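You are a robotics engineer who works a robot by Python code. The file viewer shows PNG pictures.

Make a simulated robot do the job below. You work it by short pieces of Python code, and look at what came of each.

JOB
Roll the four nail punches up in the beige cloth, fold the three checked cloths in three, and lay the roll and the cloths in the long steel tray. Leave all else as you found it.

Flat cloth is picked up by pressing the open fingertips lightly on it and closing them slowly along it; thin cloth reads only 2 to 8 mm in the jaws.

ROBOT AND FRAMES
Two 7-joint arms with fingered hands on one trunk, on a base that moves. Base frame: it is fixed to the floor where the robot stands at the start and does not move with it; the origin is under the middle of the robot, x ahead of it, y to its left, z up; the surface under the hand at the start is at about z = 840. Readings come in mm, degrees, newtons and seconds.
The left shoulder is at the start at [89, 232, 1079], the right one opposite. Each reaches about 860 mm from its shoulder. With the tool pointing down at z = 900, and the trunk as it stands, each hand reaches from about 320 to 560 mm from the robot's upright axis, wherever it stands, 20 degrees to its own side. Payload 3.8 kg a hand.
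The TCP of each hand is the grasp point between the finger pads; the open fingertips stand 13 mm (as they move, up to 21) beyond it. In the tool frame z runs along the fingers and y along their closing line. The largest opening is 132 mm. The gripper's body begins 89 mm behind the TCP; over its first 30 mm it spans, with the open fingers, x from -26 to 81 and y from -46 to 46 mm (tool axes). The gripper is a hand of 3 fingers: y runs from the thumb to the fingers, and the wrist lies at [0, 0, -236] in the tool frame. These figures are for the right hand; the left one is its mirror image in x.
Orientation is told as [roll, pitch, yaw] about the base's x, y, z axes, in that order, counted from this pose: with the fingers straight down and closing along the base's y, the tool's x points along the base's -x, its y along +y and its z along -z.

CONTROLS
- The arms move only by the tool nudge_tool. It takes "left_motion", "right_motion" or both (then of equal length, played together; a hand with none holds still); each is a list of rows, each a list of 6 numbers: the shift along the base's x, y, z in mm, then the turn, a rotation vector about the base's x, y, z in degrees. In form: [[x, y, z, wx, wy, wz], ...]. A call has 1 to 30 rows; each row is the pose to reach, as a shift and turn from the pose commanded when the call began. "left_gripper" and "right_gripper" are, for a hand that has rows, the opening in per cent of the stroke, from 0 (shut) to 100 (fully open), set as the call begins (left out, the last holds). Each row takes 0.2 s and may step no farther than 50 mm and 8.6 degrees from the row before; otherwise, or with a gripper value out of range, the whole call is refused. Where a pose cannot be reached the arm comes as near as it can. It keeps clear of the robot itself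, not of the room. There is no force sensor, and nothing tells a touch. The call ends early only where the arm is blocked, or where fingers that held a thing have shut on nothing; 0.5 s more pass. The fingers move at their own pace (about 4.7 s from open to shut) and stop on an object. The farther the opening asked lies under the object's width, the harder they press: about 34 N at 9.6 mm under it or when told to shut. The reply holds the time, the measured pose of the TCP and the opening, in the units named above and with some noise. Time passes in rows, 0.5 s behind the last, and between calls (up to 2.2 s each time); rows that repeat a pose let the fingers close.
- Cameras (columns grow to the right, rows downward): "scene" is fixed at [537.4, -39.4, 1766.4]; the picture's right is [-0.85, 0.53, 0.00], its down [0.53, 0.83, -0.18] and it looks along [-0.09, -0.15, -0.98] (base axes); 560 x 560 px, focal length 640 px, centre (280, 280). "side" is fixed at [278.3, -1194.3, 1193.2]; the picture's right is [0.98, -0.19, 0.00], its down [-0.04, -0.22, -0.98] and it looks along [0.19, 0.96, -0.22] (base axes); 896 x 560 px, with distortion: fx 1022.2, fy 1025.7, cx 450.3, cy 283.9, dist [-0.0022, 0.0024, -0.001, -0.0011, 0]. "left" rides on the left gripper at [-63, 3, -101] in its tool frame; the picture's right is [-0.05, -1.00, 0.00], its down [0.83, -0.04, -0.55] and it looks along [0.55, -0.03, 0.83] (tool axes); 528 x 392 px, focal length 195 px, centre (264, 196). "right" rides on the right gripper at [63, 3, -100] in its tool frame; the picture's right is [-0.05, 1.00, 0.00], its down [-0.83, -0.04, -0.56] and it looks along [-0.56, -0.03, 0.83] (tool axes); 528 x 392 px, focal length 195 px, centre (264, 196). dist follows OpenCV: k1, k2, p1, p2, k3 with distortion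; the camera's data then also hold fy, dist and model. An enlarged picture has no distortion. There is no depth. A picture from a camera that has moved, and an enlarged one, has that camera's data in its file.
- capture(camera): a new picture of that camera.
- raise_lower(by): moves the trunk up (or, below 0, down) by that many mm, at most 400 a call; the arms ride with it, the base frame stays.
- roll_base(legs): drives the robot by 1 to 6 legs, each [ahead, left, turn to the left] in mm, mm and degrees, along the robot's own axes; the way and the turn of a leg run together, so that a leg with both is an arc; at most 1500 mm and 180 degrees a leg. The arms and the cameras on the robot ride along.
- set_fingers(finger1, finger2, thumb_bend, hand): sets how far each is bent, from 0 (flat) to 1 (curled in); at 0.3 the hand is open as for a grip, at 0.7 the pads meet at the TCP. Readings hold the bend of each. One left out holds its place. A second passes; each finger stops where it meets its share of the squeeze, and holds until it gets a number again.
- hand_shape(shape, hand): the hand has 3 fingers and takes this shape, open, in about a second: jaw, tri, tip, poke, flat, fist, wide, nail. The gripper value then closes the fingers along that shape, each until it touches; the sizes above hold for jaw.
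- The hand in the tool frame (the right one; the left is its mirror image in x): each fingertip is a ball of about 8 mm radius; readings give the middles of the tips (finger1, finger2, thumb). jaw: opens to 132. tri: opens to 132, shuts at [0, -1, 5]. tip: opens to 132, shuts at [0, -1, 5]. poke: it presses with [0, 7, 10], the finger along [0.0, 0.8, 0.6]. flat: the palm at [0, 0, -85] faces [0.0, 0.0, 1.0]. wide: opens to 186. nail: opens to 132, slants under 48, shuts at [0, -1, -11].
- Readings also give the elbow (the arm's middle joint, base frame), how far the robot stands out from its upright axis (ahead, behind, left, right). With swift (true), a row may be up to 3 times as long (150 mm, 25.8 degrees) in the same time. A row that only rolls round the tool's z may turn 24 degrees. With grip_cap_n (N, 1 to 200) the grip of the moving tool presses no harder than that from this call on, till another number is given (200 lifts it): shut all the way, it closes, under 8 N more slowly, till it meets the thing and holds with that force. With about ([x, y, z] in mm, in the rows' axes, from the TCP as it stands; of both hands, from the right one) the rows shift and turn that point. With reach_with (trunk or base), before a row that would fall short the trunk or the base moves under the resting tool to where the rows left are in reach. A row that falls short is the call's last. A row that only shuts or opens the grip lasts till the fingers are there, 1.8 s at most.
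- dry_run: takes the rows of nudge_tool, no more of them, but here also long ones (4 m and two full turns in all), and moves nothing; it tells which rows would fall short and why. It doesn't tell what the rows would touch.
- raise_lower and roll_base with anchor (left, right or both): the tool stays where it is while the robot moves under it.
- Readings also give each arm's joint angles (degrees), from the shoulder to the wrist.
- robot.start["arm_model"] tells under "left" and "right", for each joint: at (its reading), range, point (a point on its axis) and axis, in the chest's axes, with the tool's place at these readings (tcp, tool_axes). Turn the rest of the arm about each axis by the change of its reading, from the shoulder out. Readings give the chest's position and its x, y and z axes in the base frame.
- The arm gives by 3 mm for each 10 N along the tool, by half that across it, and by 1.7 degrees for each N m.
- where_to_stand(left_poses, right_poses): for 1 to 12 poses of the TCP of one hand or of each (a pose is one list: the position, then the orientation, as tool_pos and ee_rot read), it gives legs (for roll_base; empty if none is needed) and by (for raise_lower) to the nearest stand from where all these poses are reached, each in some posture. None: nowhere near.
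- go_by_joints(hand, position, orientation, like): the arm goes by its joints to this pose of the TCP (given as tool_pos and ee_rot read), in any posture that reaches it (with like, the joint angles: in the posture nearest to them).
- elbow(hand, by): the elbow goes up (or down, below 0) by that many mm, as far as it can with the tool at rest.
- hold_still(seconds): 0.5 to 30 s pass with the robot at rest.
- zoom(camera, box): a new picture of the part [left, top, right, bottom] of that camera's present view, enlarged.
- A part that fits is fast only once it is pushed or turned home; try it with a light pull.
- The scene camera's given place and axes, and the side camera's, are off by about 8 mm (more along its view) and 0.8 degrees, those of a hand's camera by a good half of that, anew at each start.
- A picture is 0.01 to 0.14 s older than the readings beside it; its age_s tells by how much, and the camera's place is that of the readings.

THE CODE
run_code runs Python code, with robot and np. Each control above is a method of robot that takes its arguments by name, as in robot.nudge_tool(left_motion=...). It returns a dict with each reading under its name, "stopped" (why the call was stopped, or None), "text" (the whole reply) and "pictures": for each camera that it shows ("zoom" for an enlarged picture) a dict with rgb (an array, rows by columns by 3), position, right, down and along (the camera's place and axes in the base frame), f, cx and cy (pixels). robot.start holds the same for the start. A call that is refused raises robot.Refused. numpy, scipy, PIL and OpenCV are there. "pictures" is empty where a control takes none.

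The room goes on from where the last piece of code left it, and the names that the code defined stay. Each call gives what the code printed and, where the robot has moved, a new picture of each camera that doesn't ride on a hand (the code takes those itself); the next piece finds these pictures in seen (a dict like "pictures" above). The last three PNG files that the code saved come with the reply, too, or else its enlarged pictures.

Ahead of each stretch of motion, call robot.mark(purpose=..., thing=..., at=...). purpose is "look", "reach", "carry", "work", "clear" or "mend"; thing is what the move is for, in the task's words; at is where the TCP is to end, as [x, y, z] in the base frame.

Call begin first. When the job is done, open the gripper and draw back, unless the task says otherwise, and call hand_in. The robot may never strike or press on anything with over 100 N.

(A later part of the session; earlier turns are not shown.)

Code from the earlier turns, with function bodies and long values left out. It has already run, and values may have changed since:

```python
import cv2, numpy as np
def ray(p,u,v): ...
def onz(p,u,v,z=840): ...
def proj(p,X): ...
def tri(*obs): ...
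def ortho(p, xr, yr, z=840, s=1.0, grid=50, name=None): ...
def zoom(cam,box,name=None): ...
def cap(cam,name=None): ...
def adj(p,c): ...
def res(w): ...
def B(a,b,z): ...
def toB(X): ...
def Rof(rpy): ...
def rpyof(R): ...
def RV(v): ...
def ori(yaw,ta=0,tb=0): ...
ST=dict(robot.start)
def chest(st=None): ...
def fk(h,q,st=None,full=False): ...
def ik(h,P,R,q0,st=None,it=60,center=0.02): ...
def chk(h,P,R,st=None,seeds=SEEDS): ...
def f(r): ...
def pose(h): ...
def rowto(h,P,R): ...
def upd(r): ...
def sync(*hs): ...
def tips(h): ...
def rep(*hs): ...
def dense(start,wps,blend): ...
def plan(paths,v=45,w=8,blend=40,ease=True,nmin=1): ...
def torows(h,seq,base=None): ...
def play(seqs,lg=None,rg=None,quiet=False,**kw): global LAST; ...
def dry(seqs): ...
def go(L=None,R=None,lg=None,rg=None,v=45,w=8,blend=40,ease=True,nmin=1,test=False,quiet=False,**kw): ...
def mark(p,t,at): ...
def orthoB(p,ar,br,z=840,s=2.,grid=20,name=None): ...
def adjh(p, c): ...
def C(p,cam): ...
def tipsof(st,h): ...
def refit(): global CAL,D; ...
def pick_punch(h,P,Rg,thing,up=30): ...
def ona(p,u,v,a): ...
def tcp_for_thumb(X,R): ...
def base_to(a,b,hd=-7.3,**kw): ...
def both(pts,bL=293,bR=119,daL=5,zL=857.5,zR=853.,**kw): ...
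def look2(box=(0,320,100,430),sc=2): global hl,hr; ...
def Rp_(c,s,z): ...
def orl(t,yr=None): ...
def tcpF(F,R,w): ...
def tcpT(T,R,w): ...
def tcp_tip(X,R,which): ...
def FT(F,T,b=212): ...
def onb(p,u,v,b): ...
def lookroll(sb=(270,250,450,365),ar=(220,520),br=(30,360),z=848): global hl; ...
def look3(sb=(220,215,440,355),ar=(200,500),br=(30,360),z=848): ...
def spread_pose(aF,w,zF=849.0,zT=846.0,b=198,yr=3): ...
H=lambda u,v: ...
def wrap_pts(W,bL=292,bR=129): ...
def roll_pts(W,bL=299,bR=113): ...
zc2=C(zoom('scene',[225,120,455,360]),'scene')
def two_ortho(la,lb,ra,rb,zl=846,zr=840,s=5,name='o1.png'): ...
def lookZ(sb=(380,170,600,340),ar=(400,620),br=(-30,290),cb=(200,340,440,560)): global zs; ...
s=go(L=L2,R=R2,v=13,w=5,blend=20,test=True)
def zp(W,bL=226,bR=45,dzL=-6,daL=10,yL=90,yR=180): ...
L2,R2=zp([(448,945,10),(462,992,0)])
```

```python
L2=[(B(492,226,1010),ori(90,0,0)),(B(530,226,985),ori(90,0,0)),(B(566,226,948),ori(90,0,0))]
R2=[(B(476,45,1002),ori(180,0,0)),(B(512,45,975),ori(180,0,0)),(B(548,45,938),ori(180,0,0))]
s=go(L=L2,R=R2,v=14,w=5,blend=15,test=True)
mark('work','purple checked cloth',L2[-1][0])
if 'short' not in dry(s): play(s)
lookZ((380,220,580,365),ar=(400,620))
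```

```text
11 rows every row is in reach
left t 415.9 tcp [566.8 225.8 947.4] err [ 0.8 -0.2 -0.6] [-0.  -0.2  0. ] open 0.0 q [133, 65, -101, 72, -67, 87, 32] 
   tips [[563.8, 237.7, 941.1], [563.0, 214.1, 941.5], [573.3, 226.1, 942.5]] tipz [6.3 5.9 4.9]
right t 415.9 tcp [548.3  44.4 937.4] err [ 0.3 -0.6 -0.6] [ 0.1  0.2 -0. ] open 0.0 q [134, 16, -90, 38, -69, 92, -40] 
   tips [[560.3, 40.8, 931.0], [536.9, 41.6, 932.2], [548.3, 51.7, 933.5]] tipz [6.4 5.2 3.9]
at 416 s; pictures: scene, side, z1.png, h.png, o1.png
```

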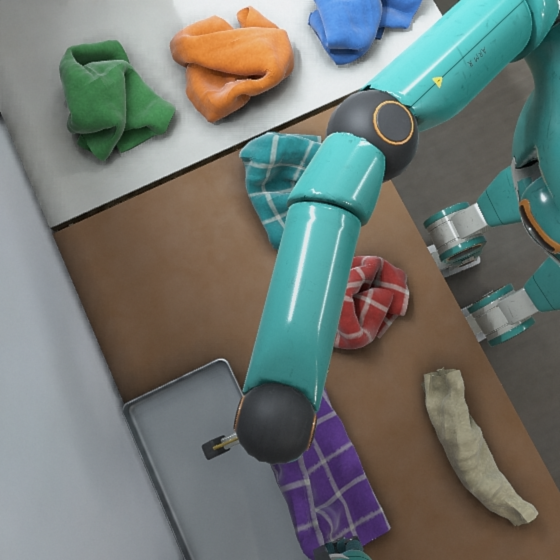

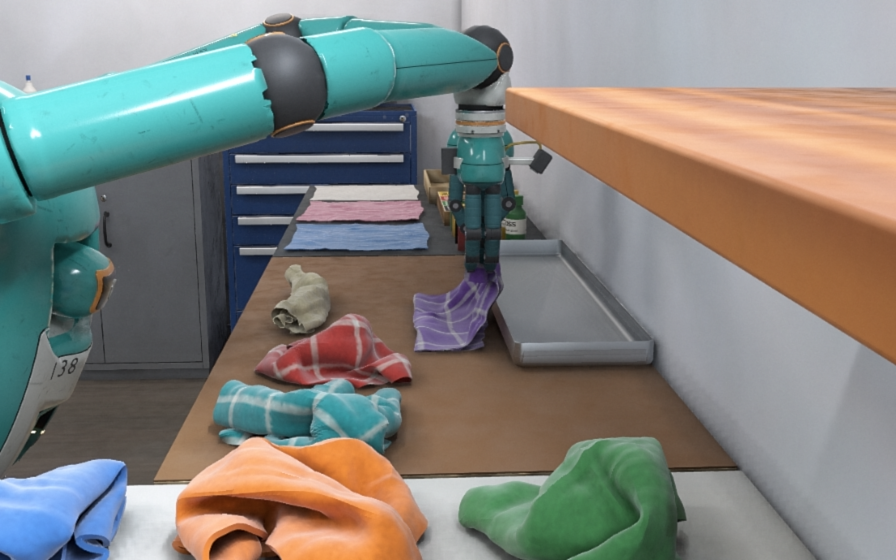

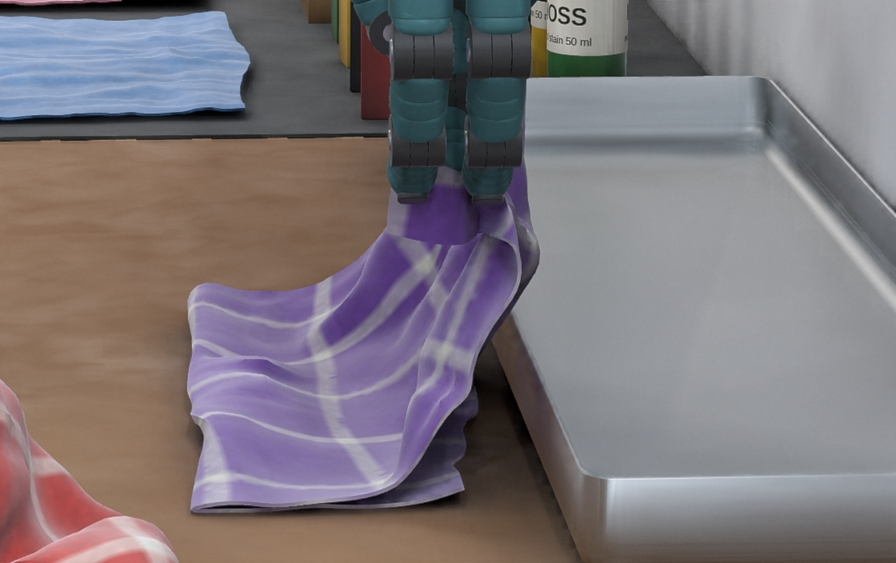

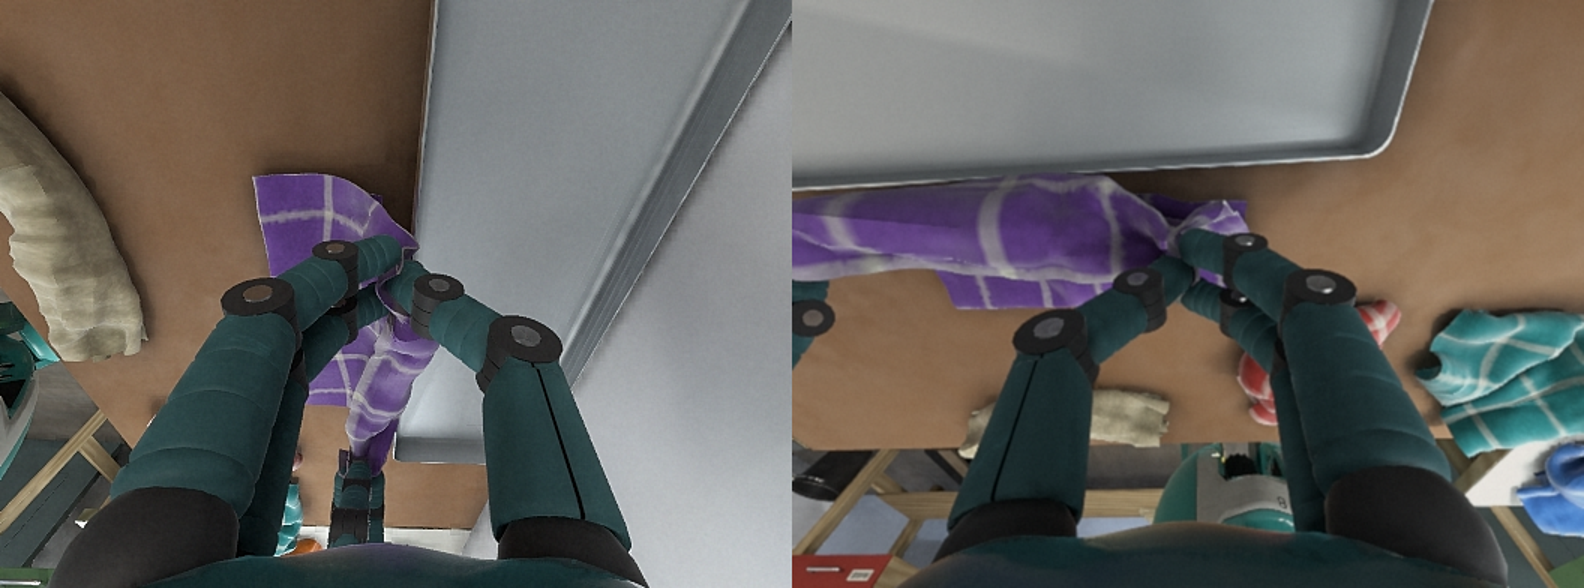

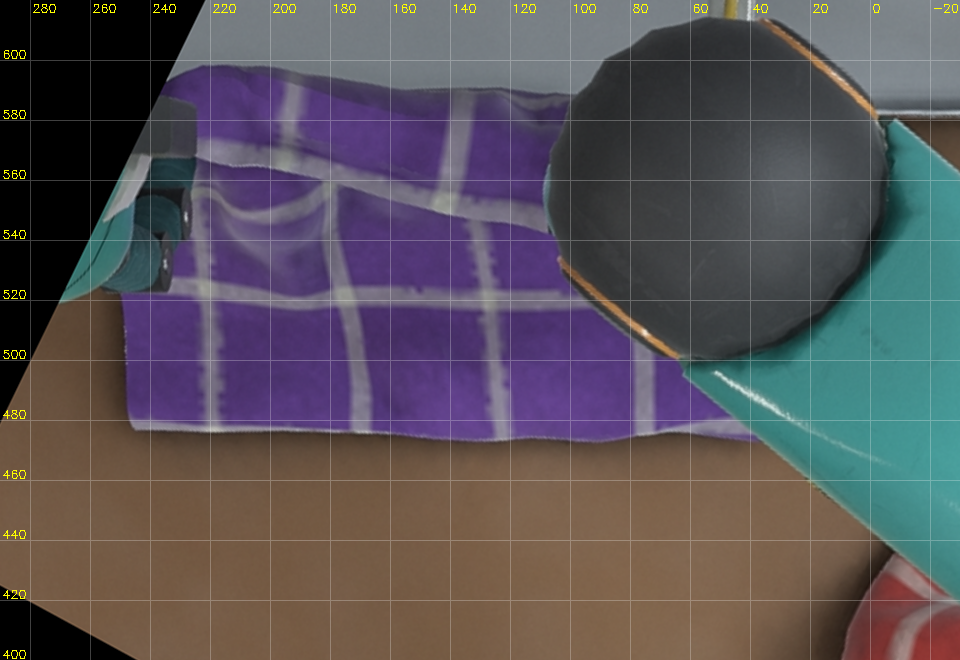

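```python
L2=[(B(574,226,920),ori(90,0,0)),(B(562,226,898),ori(90,0,0)),(B(532,226,886),ori(90,0,0)),(B(512,226,878),ori(90,0,0))]
R2=[(B(557,45,912),ori(180,0,0)),(B(546,45,891),ori(180,0,0)),(B(518,45,879),ori(180,0,0)),(B(498,45,871),ori(180,0,0))]
s=go(L=L2,R=R2,v=12,w=5,blend=12,test=True)
mark('work','purple checked cloth',L2[-1][0])
if 'short' not in dry(s): play(s)
lookZ((390,250,550,365),ar=(420,620))
```

```text
11 rows every row is in reach
left t 418.7 tcp [512.7 225.8 877.7] err [ 0.7 -0.2 -0.3] [-0.1  0.3 -0. ] open 0.0 q [130, 73, -104, 92, -71, 77, 41] 
   tips [[509.6, 237.7, 871.4], [508.8, 214.1, 871.8], [519.1, 226.1, 872.8]] tipz [6.3 5.9 4.9]
right t 418.7 tcp [498.5  44.4 871. ] err [ 0.5 -0.6  0. ] [ 0.1 -0.1  0.1] open 0.0 q [130, 24, -91, 64, -72, 82, -24] 
   tips [[510.5, 40.8, 864.6], [487.1, 41.6, 865.8], [498.5, 51.7, 867.1]] tipz [6.4 5.2 3.9]
at 419 s; pictures: scene, side, z1.png, h.png, o1.png
```

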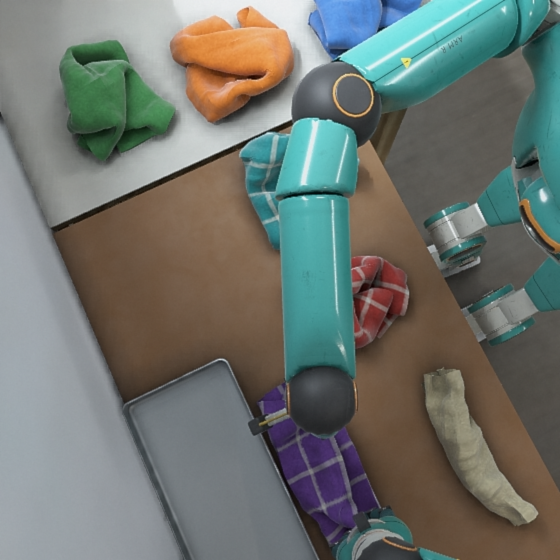

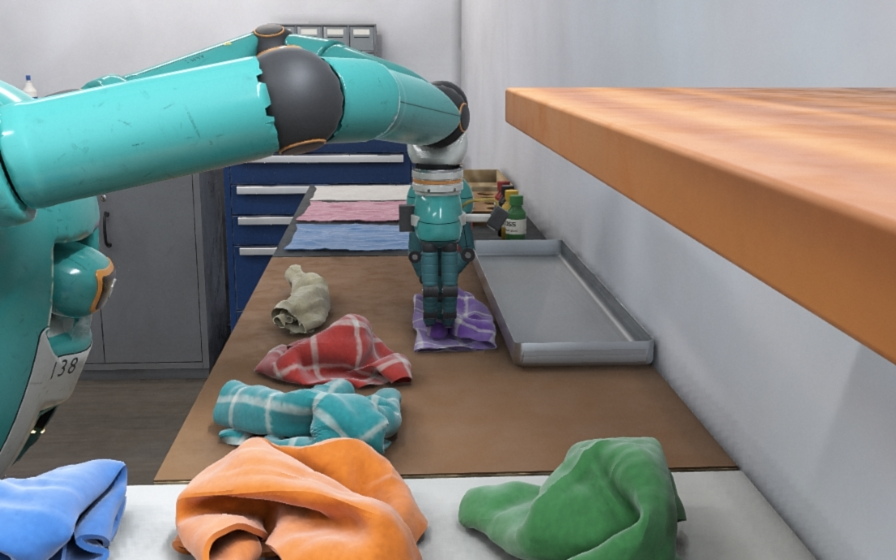

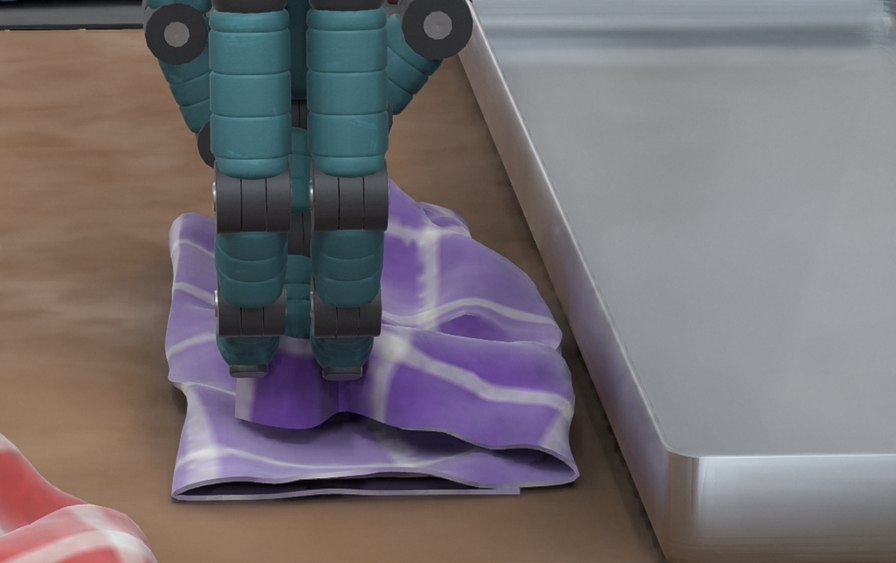

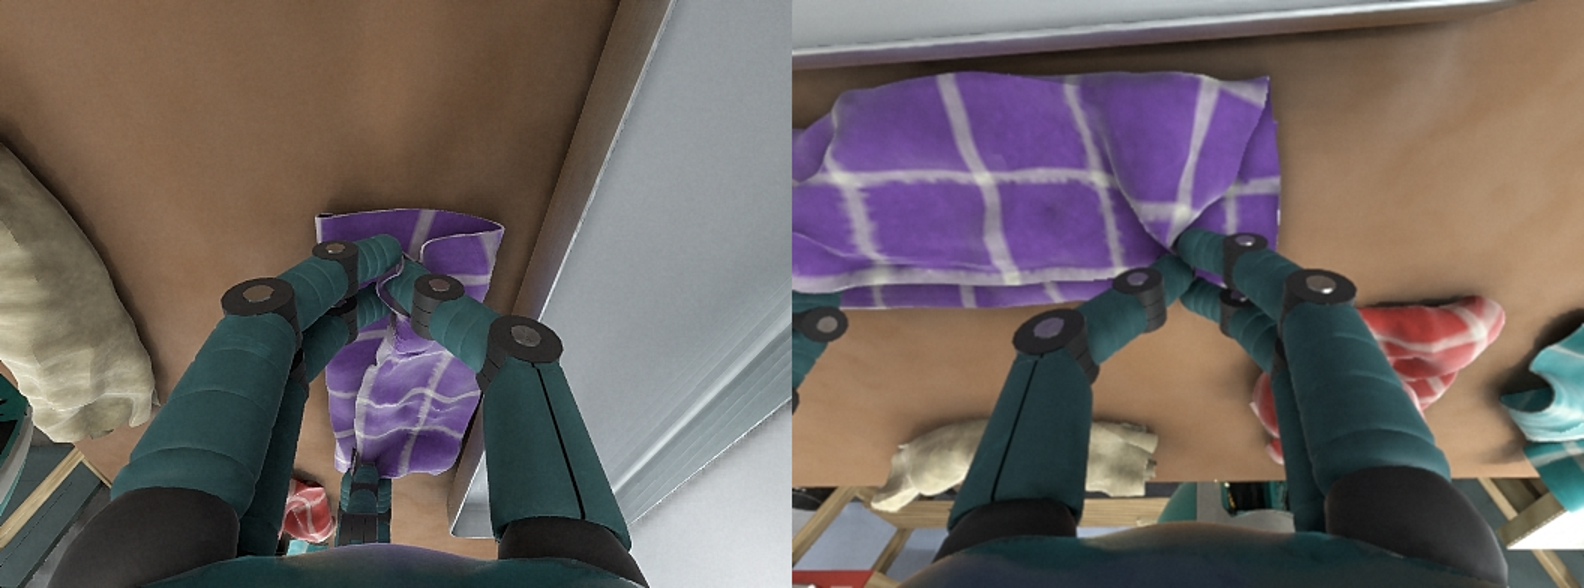

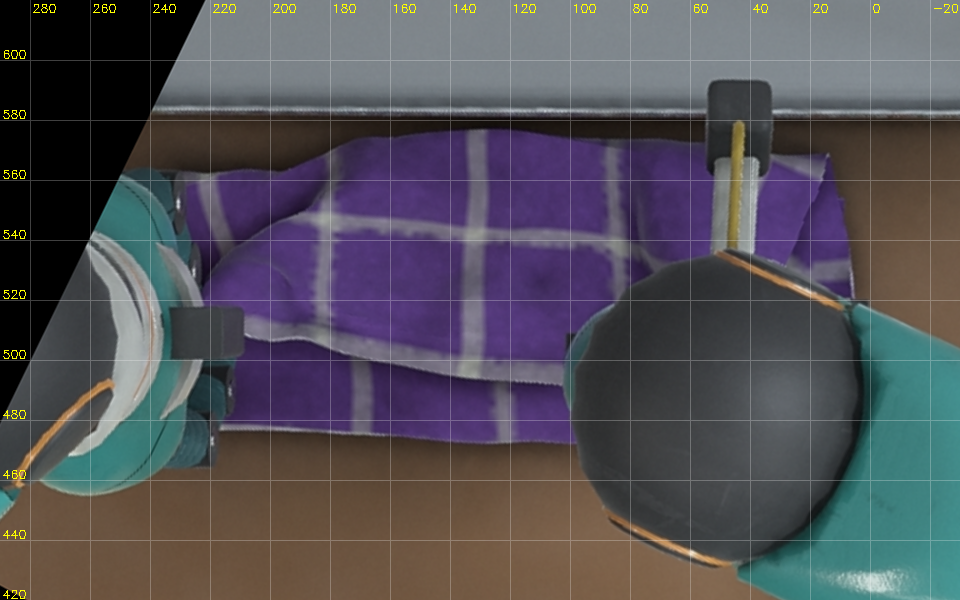

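```python
RL=ori(90,0,0);RR=ori(180,0,0)
PL=B(492,220,863);PR=B(487,38,856)
mark('work','purple checked cloth',PL)
go(L=[(B(496,221,872),RL),(PL,RL)],R=[(B(488,39,864),RR),(PR,RR)],v=7,blend=6)
sh=[2,6,10,14,18,20]
play({'left':[(PL+B(-s*.9,0,0),RL) for s in sh],'right':[(PR+B(0,-s,0),RR) for s in sh]},lg=26,rg=28)
mark('clear','purple checked cloth',B(460,220,915))
go(L=[(B(472,220,885),RL),(B(455,220,925),RL)],R=[(B(487,16,880),RR),(B(455,0,935),RR)],v=22,blend=10)
lookZ((390,250,550,365),ar=(420,620))
```

```text
left t 420.1 tcp [492.5 220.  862.8] err [ 0.5 -0.  -0.2] [-0.1  0.3 -0. ] open 0.0 q [129, 74, -104, 97, -73, 74, 45] 
   tips [[489.5, 231.9, 856.5], [488.7, 208.3, 856.9], [499.0, 220.3, 857.9]] tipz [6.3 5.9 4.9]
right t 420.1 tcp [487.4  37.8 856. ] err [ 0.4 -0.2  0. ] [0.1 0.  0.1] open 0.0 q [129, 26, -92, 70, -73, 80, -21] 
   tips [[499.4, 34.3, 849.6], [476.0, 35.0, 850.8], [487.4, 45.2, 852.1]] tipz [6.4 5.2 3.9]
left t 421.6 tcp [475.1 219.5 863.3] err [ 1.1 -0.5  0.3] [-0.1  0.2 -0. ] open 27.8 q [130, 76, -106, 102, -73, 74, 48] 
   tips [[454.2, 231.8, 858.0], [454.6, 207.4, 857.8], [497.8, 219.4, 858.6]] tipz [5.4 5.6 4.6]
right t 421.6 tcp [487.5  17.4 855.9] err [ 0.5 -0.6 -0.1] [ 0.1 -0.1  0.1] open 28.4 q [128, 29, -92, 74, -74, 79, -21] 
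   tips [[499.9, -3.9, 850.7], [475.1, -3.8, 850.7], [487.7, 40.3, 851.5]] tipz [5.2 5.1 4.4]
left t 423.2 tcp [455.7 219.3 925.3] err [ 0.7 -0.7  0.3] [-0.2  0.2 -0. ] open 27.8 q [136, 80, -102, 105, -70, 82, 48] 
   tips [[434.9, 231.6, 919.9], [435.3, 207.2, 919.8], [478.5, 219.2, 920.6]] tipz [5.4 5.6 4.6]
right t 423.2 tcp [454.7  -0.2 935.5] err [-0.3 -0.2  0.5] [ 0.1 -0.1  0.1] open 28.3 q [136, 36, -90, 83, -68, 84, -17] 
   tips [[467.1, -21.5, 930.3], [442.3, -21.4, 930.3], [454.9, 22.7, 931.1]] tipz [5.2 5.1 4.4]
at 423 s; pictures: scene, side, z1.png, h.png, o1.png
```

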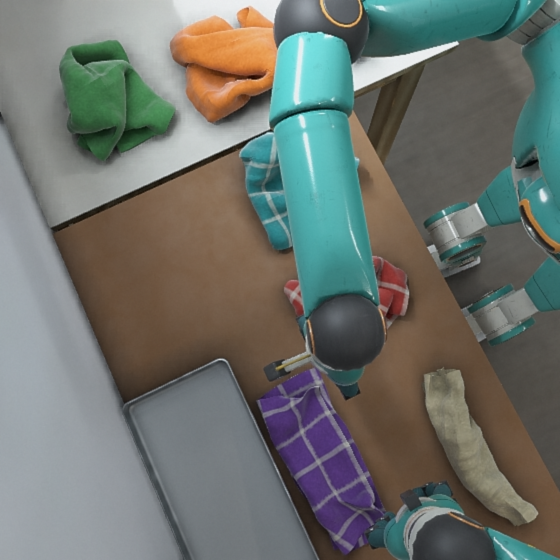

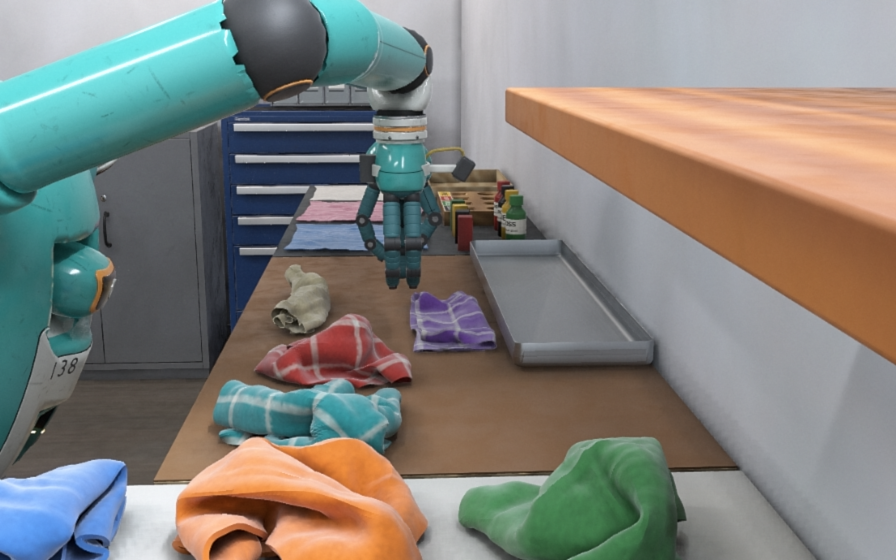

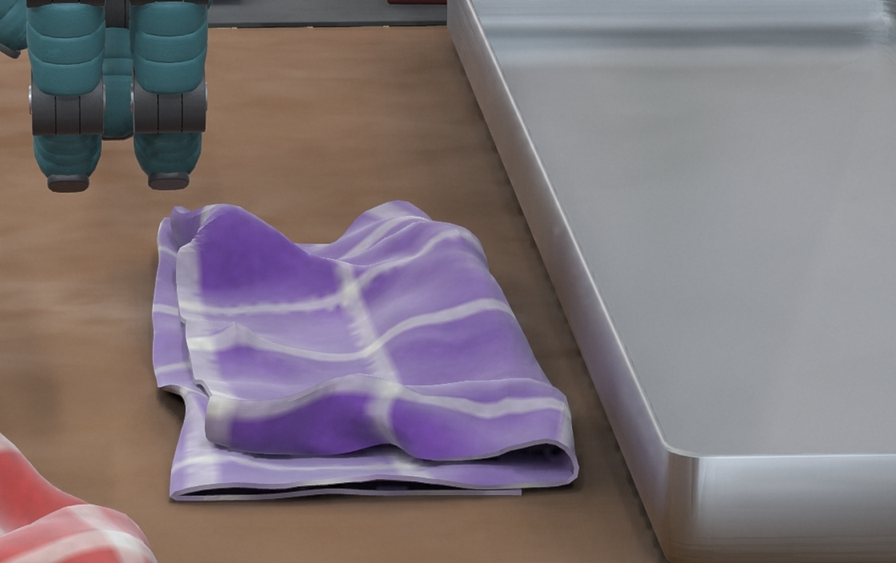

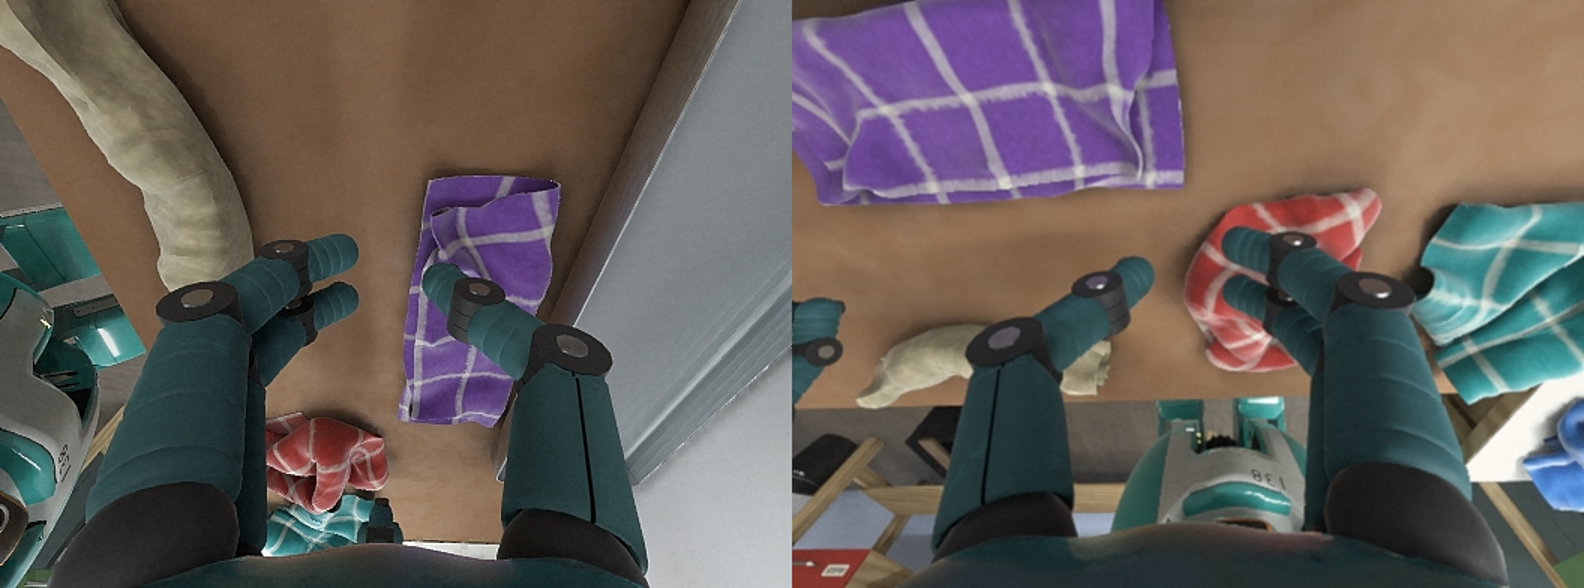

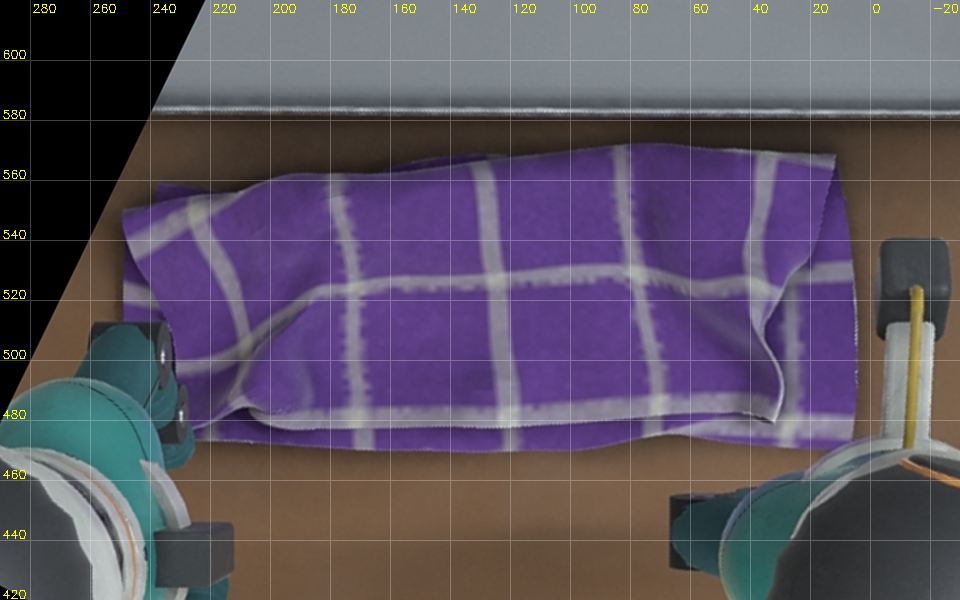

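```python
zr=zoom('right',(230,110,410,260),'z2.png')
zl=zoom('left',(165,260,275,355),'z3.png')
zs=C(zoom('side',(240,305,420,400),'z1.png'),'side')
```

```text
at 423 s; pictures: z2.png, z3.png, z1.png
```

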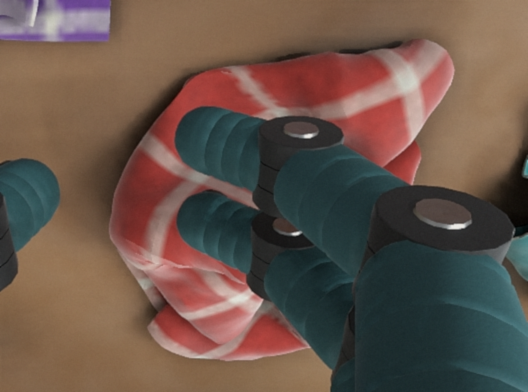

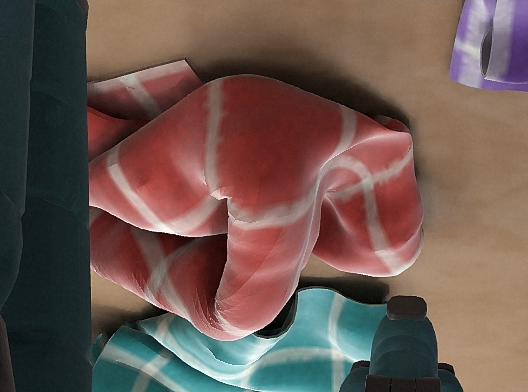

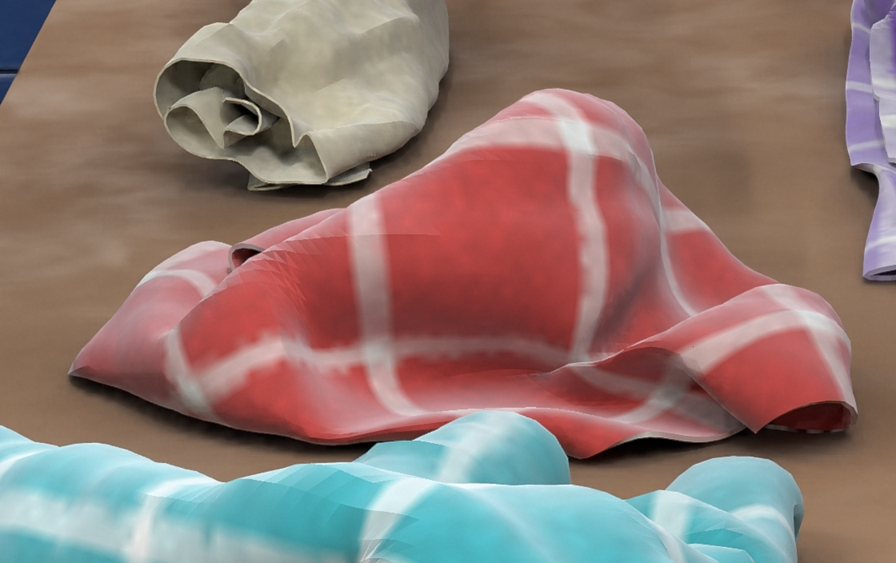

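```python
p=cap('scene')
orthoB(p,(230,760),(-380,400),z=845,s=1.5,grid=50,name='o.png')
zoom('scene',[225,120,455,360],'z.png')
```

```text
at 423 s; pictures: o.png, z.png
```

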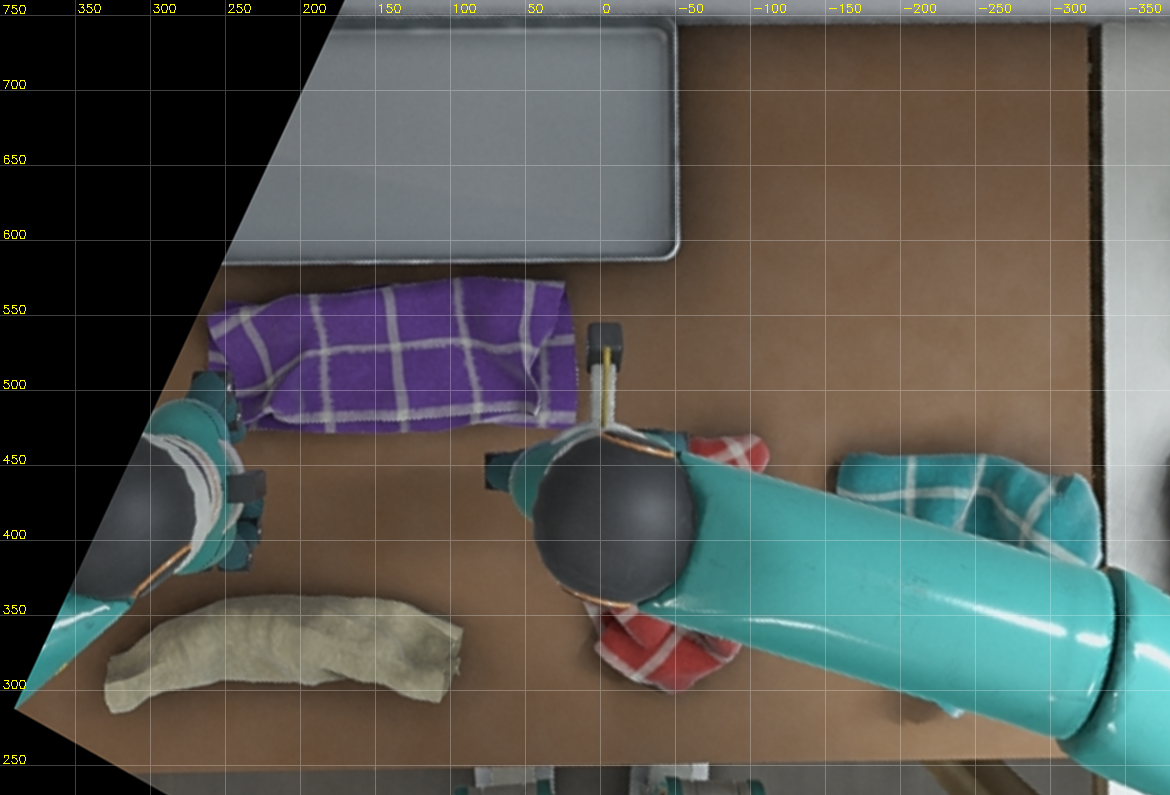

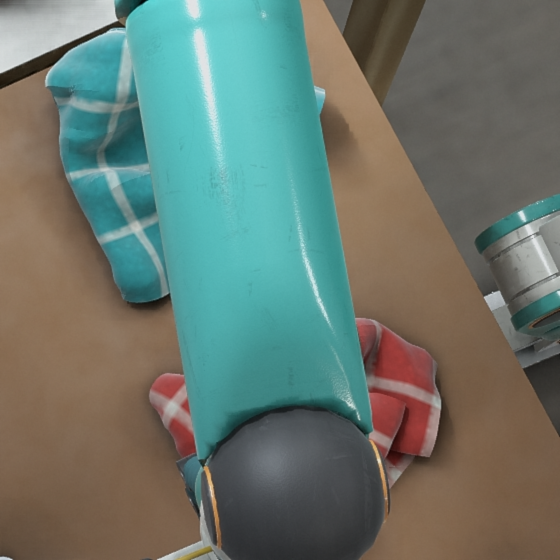

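```python
look2((0,392,0,528),1.5)
zoom('side',(380,170,700,370),'z1.png')
rep()
import os,glob
print(os.getcwd(),glob.glob('*.png'))
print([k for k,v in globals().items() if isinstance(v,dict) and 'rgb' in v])
```

```text
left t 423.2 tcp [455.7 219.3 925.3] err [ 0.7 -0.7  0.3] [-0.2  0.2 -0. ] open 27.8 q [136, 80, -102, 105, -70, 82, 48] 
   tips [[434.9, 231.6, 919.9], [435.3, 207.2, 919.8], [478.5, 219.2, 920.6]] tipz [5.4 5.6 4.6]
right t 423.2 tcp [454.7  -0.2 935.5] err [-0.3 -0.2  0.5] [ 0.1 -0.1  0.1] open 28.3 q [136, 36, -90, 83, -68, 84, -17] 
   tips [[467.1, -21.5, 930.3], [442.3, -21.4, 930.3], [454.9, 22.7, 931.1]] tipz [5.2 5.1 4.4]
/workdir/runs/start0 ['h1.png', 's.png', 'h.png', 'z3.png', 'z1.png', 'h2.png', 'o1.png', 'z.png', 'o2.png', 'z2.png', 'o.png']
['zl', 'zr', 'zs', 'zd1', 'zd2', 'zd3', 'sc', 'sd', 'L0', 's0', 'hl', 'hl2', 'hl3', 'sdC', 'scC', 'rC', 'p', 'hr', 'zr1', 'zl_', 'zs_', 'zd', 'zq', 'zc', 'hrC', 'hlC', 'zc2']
at 423 s; pictures: h.png, z1.png
```

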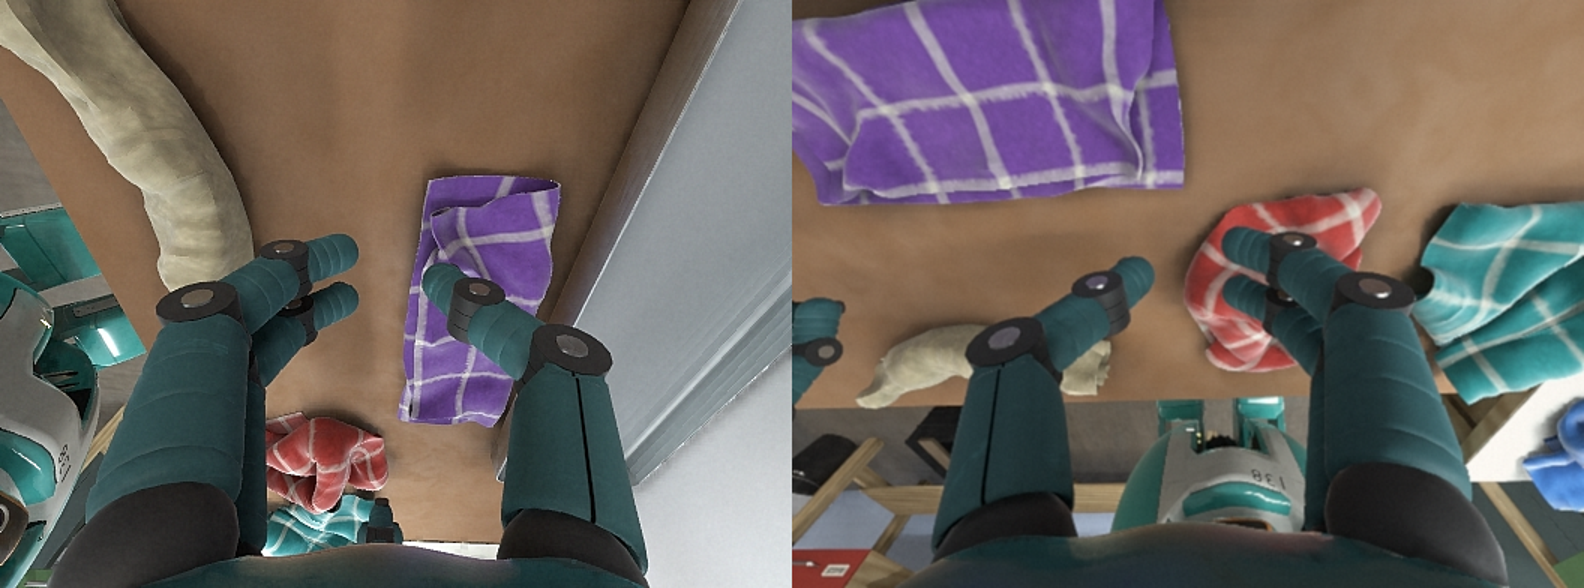

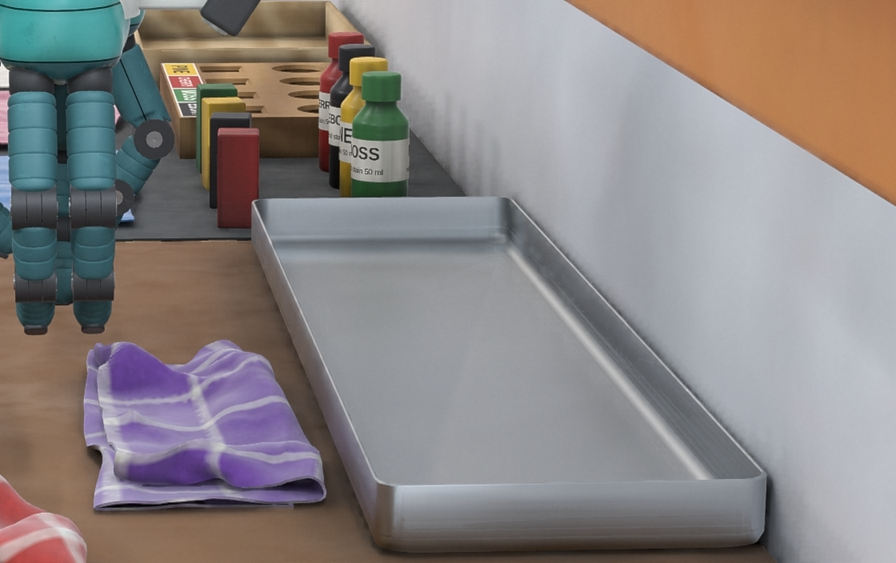

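```python
zoom('left',(160,255,280,360),'z.png')
for k in ['zs_','zd','zq','zc','zc2','sc','scC','s0','zd1','zd2','zd3']:
    v=globals()[k];print(k,v['rgb'].shape,np.round(v['position']),v.get('f'))
orthoB(zc2,(260,500),(-360,60),z=850,s=3,grid=20,name='o.png')
```

```text
zs_ (560, 560, 3) [ 535.  -40. 1769.] 1493.4
zd (563, 896, 3) [  282. -1194.  1193.] 11548.9
zq (563, 896, 3) [  282. -1194.  1193.] 5024.1
zc (560, 560, 3) [ 537.  -39. 1766.] 1629.2
zc2 (560, 560, 3) [ 535.  -40. 1769.] 1493.4
sc (560, 560, 3) [ 534.  -39. 1769.] 640.0
scC (560, 560, 3) [ 535.  -40. 1769.] 640.0
s0 (560, 896, 3) [  284. -1197.  1192.] 1022.2
zd1 (563, 896, 3) [  278. -1194.  1193.] 2857.4
zd2 (563, 896, 3) [  278. -1194.  1193.] 2034.2
zd3 (563, 896, 3) [  278. -1194.  1193.] 2863.1
at 423 s; pictures: z.png, o.png
```

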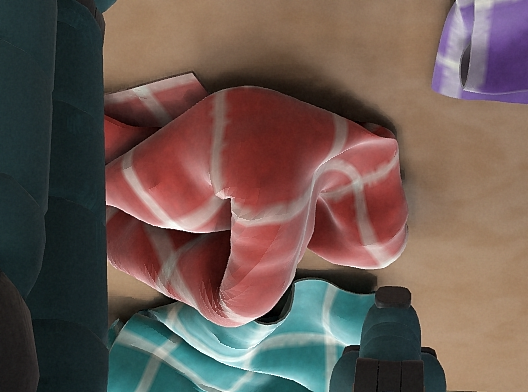

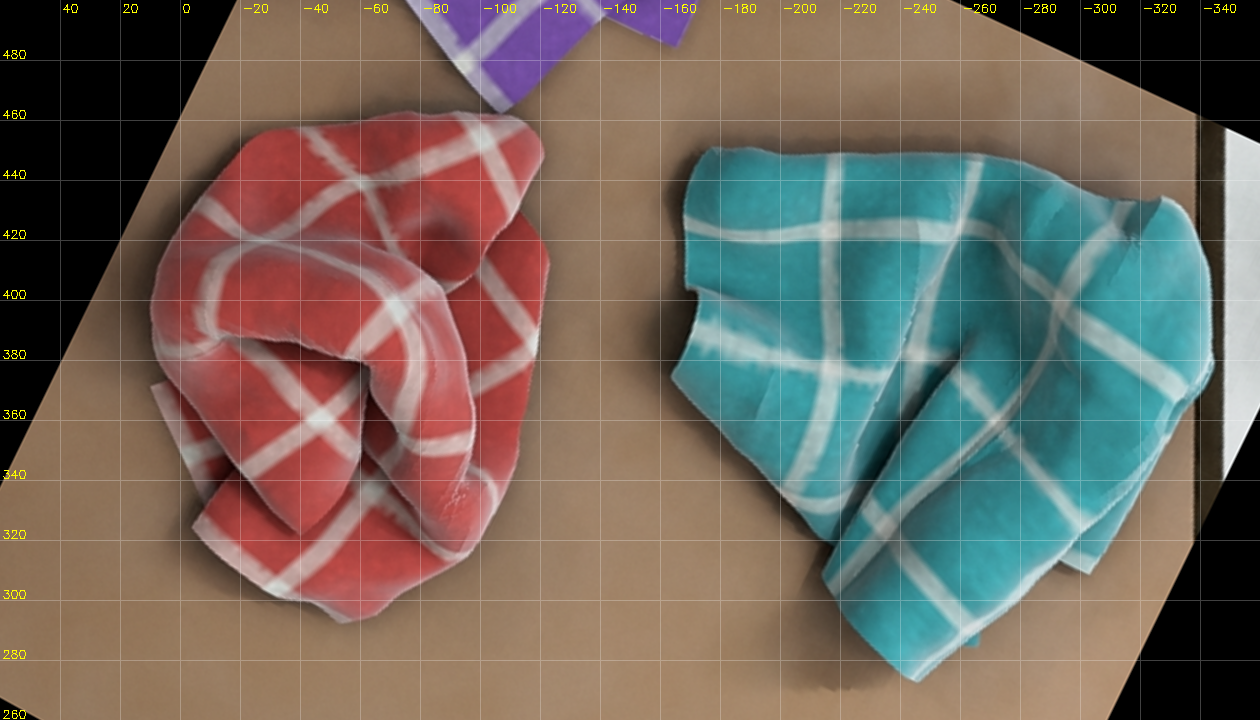

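```python
zr=C(zoom('right',(240,170,350,270),'z.png'),'right')
zs=C(zoom('side',(270,280,450,390),'z1.png'),'side')
zc3=C(zoom('scene',(340,240,440,340),'z2.png'),'scene')
print(ST.keys())
print({k:ST[k] for k in ST if 'stand' in k or 'out' in k or 'elbow' in k})
```

```text
dict_keys(['stopped', 'text', 't', 'left_tool_pos', 'left_ee_rot', 'left_opening', 'left_shape', 'left_bend', 'left_fingertips', 'left_joint angles', 'left_elbow', 'right_tool_pos', 'right_ee_rot', 'right_opening', 'right_shape', 'right_bend', 'right_fingertips', 'right_joint angles', 'right_elbow', 'trunk travel left (down, up)', 'robot x, y, heading', 'stands out', 'chest position', 'chest axes', 'pictures', 'arm_model', "left joints allow a turn about the tool's z of", "right joints allow a turn about the tool's z of"])
{'left_elbow': [292.1, 389.0, 1194.8], 'right_elbow': [304.9, -318.9, 1191.1], 'stands out': [590.0, 280.0, 540.0, 310.0], "left joints allow a turn about the tool's z of": [220.0, -130.0], "right joints allow a turn about the tool's z of": [220.0, -160.0]}
at 423 s; pictures: z.png, z1.png, z2.png
```

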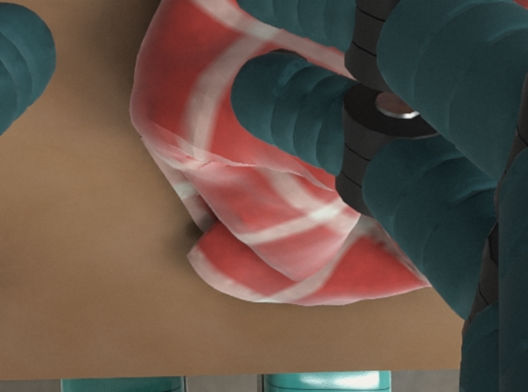

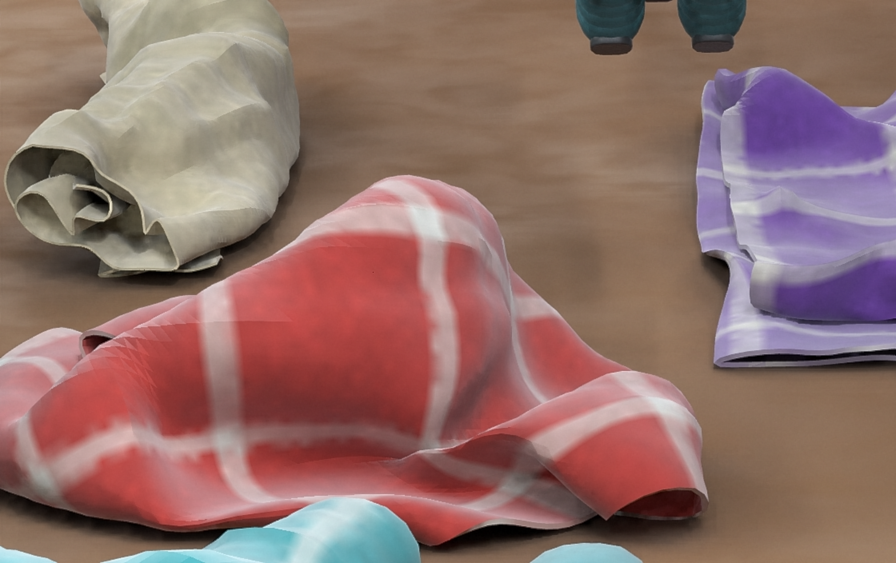

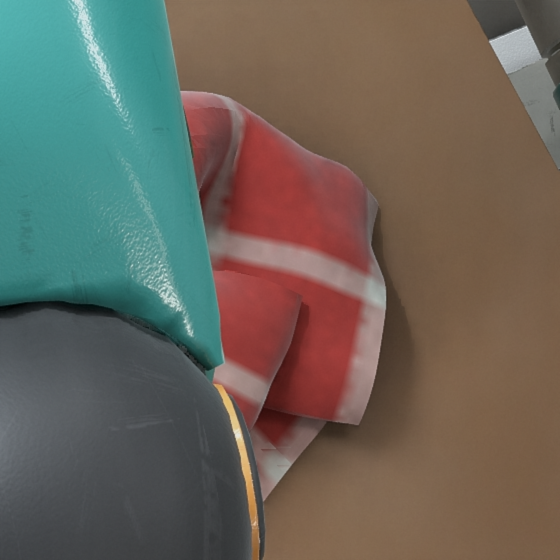

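```python
def T(*a):
    r=tri(*a);return r
try:
    print(tri([(zc3,358,424),(zr,187,256)]))
except Exception as e: print(e)
print(toB(onz(zs,430,545,841)),toB(onz(zs,607,519,841)),toB(onz(zs,703,515,841)))
zs2=C(zoom('side',(220,300,400,410),'z1.png'),'side')
```

```text
not enough values to unpack (expected 3, got 2)
[ 404.9 -114.9  841. ] [442.7 -99.5 841. ] [463.5 -97.8 841. ]
at 423 s; pictures: z1.png
```

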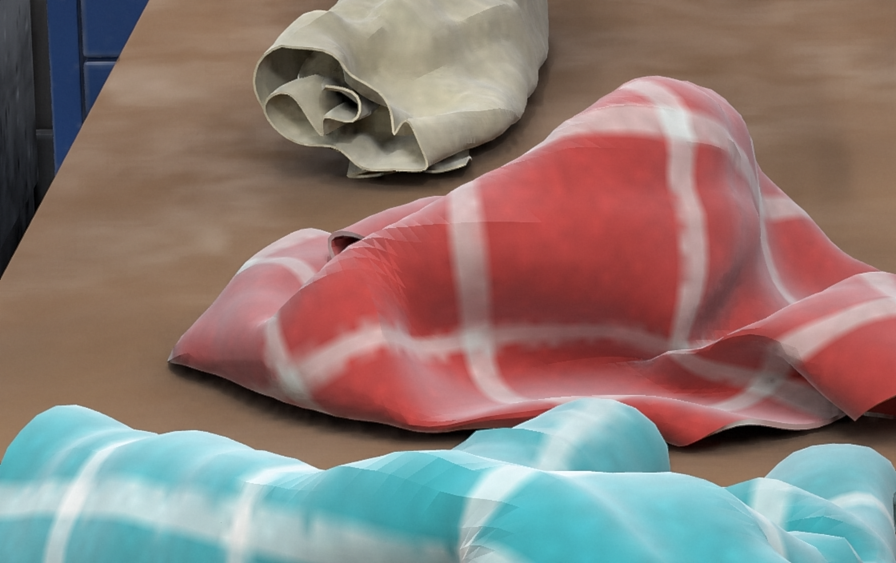

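```python
for nm,o in {'R2':[(zc3,358,424),(zr,187,256)],'cross':[(zc3,385,297),(zr,272,303),(zs2,246,262)],'foldtip':[(zc3,378,203),(zs2,168,362)],'upperfold':[(zc3,301,295),(zs2,330,240)]}.items():
    X,r=tri(*o);print(nm,toB(X),r)
print(toB(onz(zc3,358,424,850)),toB(onz(zc3,358,424,865)))
```

```text
R2 [325.6  -5.8 856.1] [1.8, 1.8]
cross [305.2 -33.5 859.6] [3.6, 3.5, 1.3]
foldtip [290.2 -54.  841.8] [0.1, 0.1]
upperfold [325.4 -39.4 865.3] [0.2, 0.2]
[324.2  -4.2 850. ] [327.7  -3.7 865. ]
at 423 s; pictures: none, as the robot has not moved
```

```python
def orid(yaw,t,d):
    """bench yaw, wrist leaned by t toward bench direction d"""
    return ori(yaw,t*np.cos(np.radians(d)),t*np.sin(np.radians(d)))
for yaw,t,d in[(233,25,143),(190,25,100),(53,25,143),(210,25,120)]:
    print(yaw,t,d)
    s=go(R=[(B(380,10,935),orid((180+yaw)/2,t/2,d)),(B(312,2,885),orid(yaw,t,d)),(B(325,-12,858),orid(yaw,t,d))],test=True)
```

```text
233 25 143
10 rows every row is in reach
190 25 100
6 rows every row is in reach
53 25 143
19 rows every row is in reach
210 25 120
8 rows every row is in reach
at 423 s; pictures: scene, side
```

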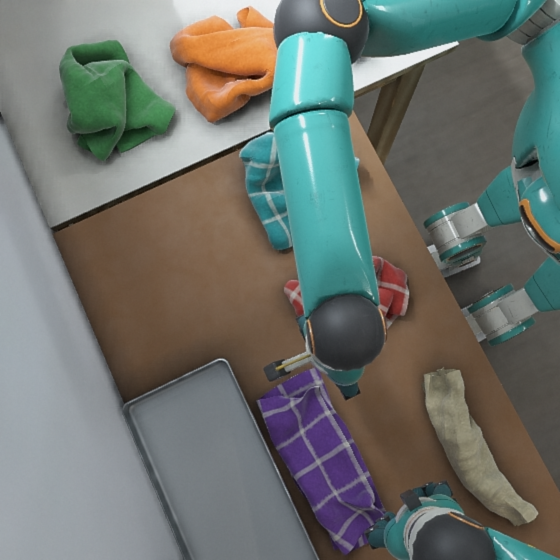

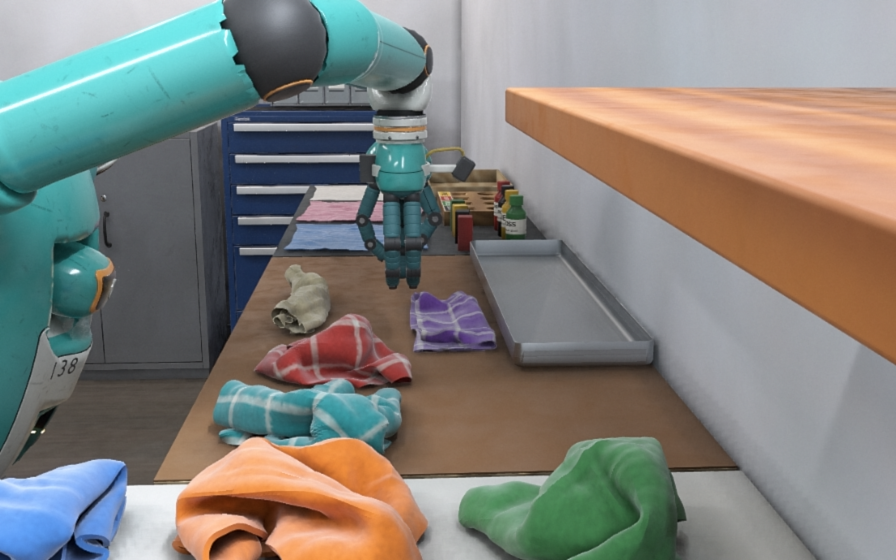

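```python
mark('reach','red checked cloth',B(326,-14,852))
Rg=orid(225,25,135)
go(R=[(B(385,15,930),orid(200,12,135)),(B(314,2,878),Rg)],rg=16)
zr=C(zoom('right',(164,110,364,260),'z.png'),'right')
zs=C(zoom('side',(220,290,400,400),'z1.png'),'side')
```

```text
right t 425.4 tcp [314.4   1.6 877.6] err [ 0.4 -0.4 -0.4] [ 0.1 -0.1 -0. ] open 15.7 q [144, 22, -94, 112, -80, 88, -20] 
   tips [[334.8, -1.4, 879.9], [316.6, -18.7, 879.4], [304.8, 10.6, 866.6]] tipz [4.9 5.1 4.4]
at 425 s; pictures: scene, side, z.png, z1.png
```

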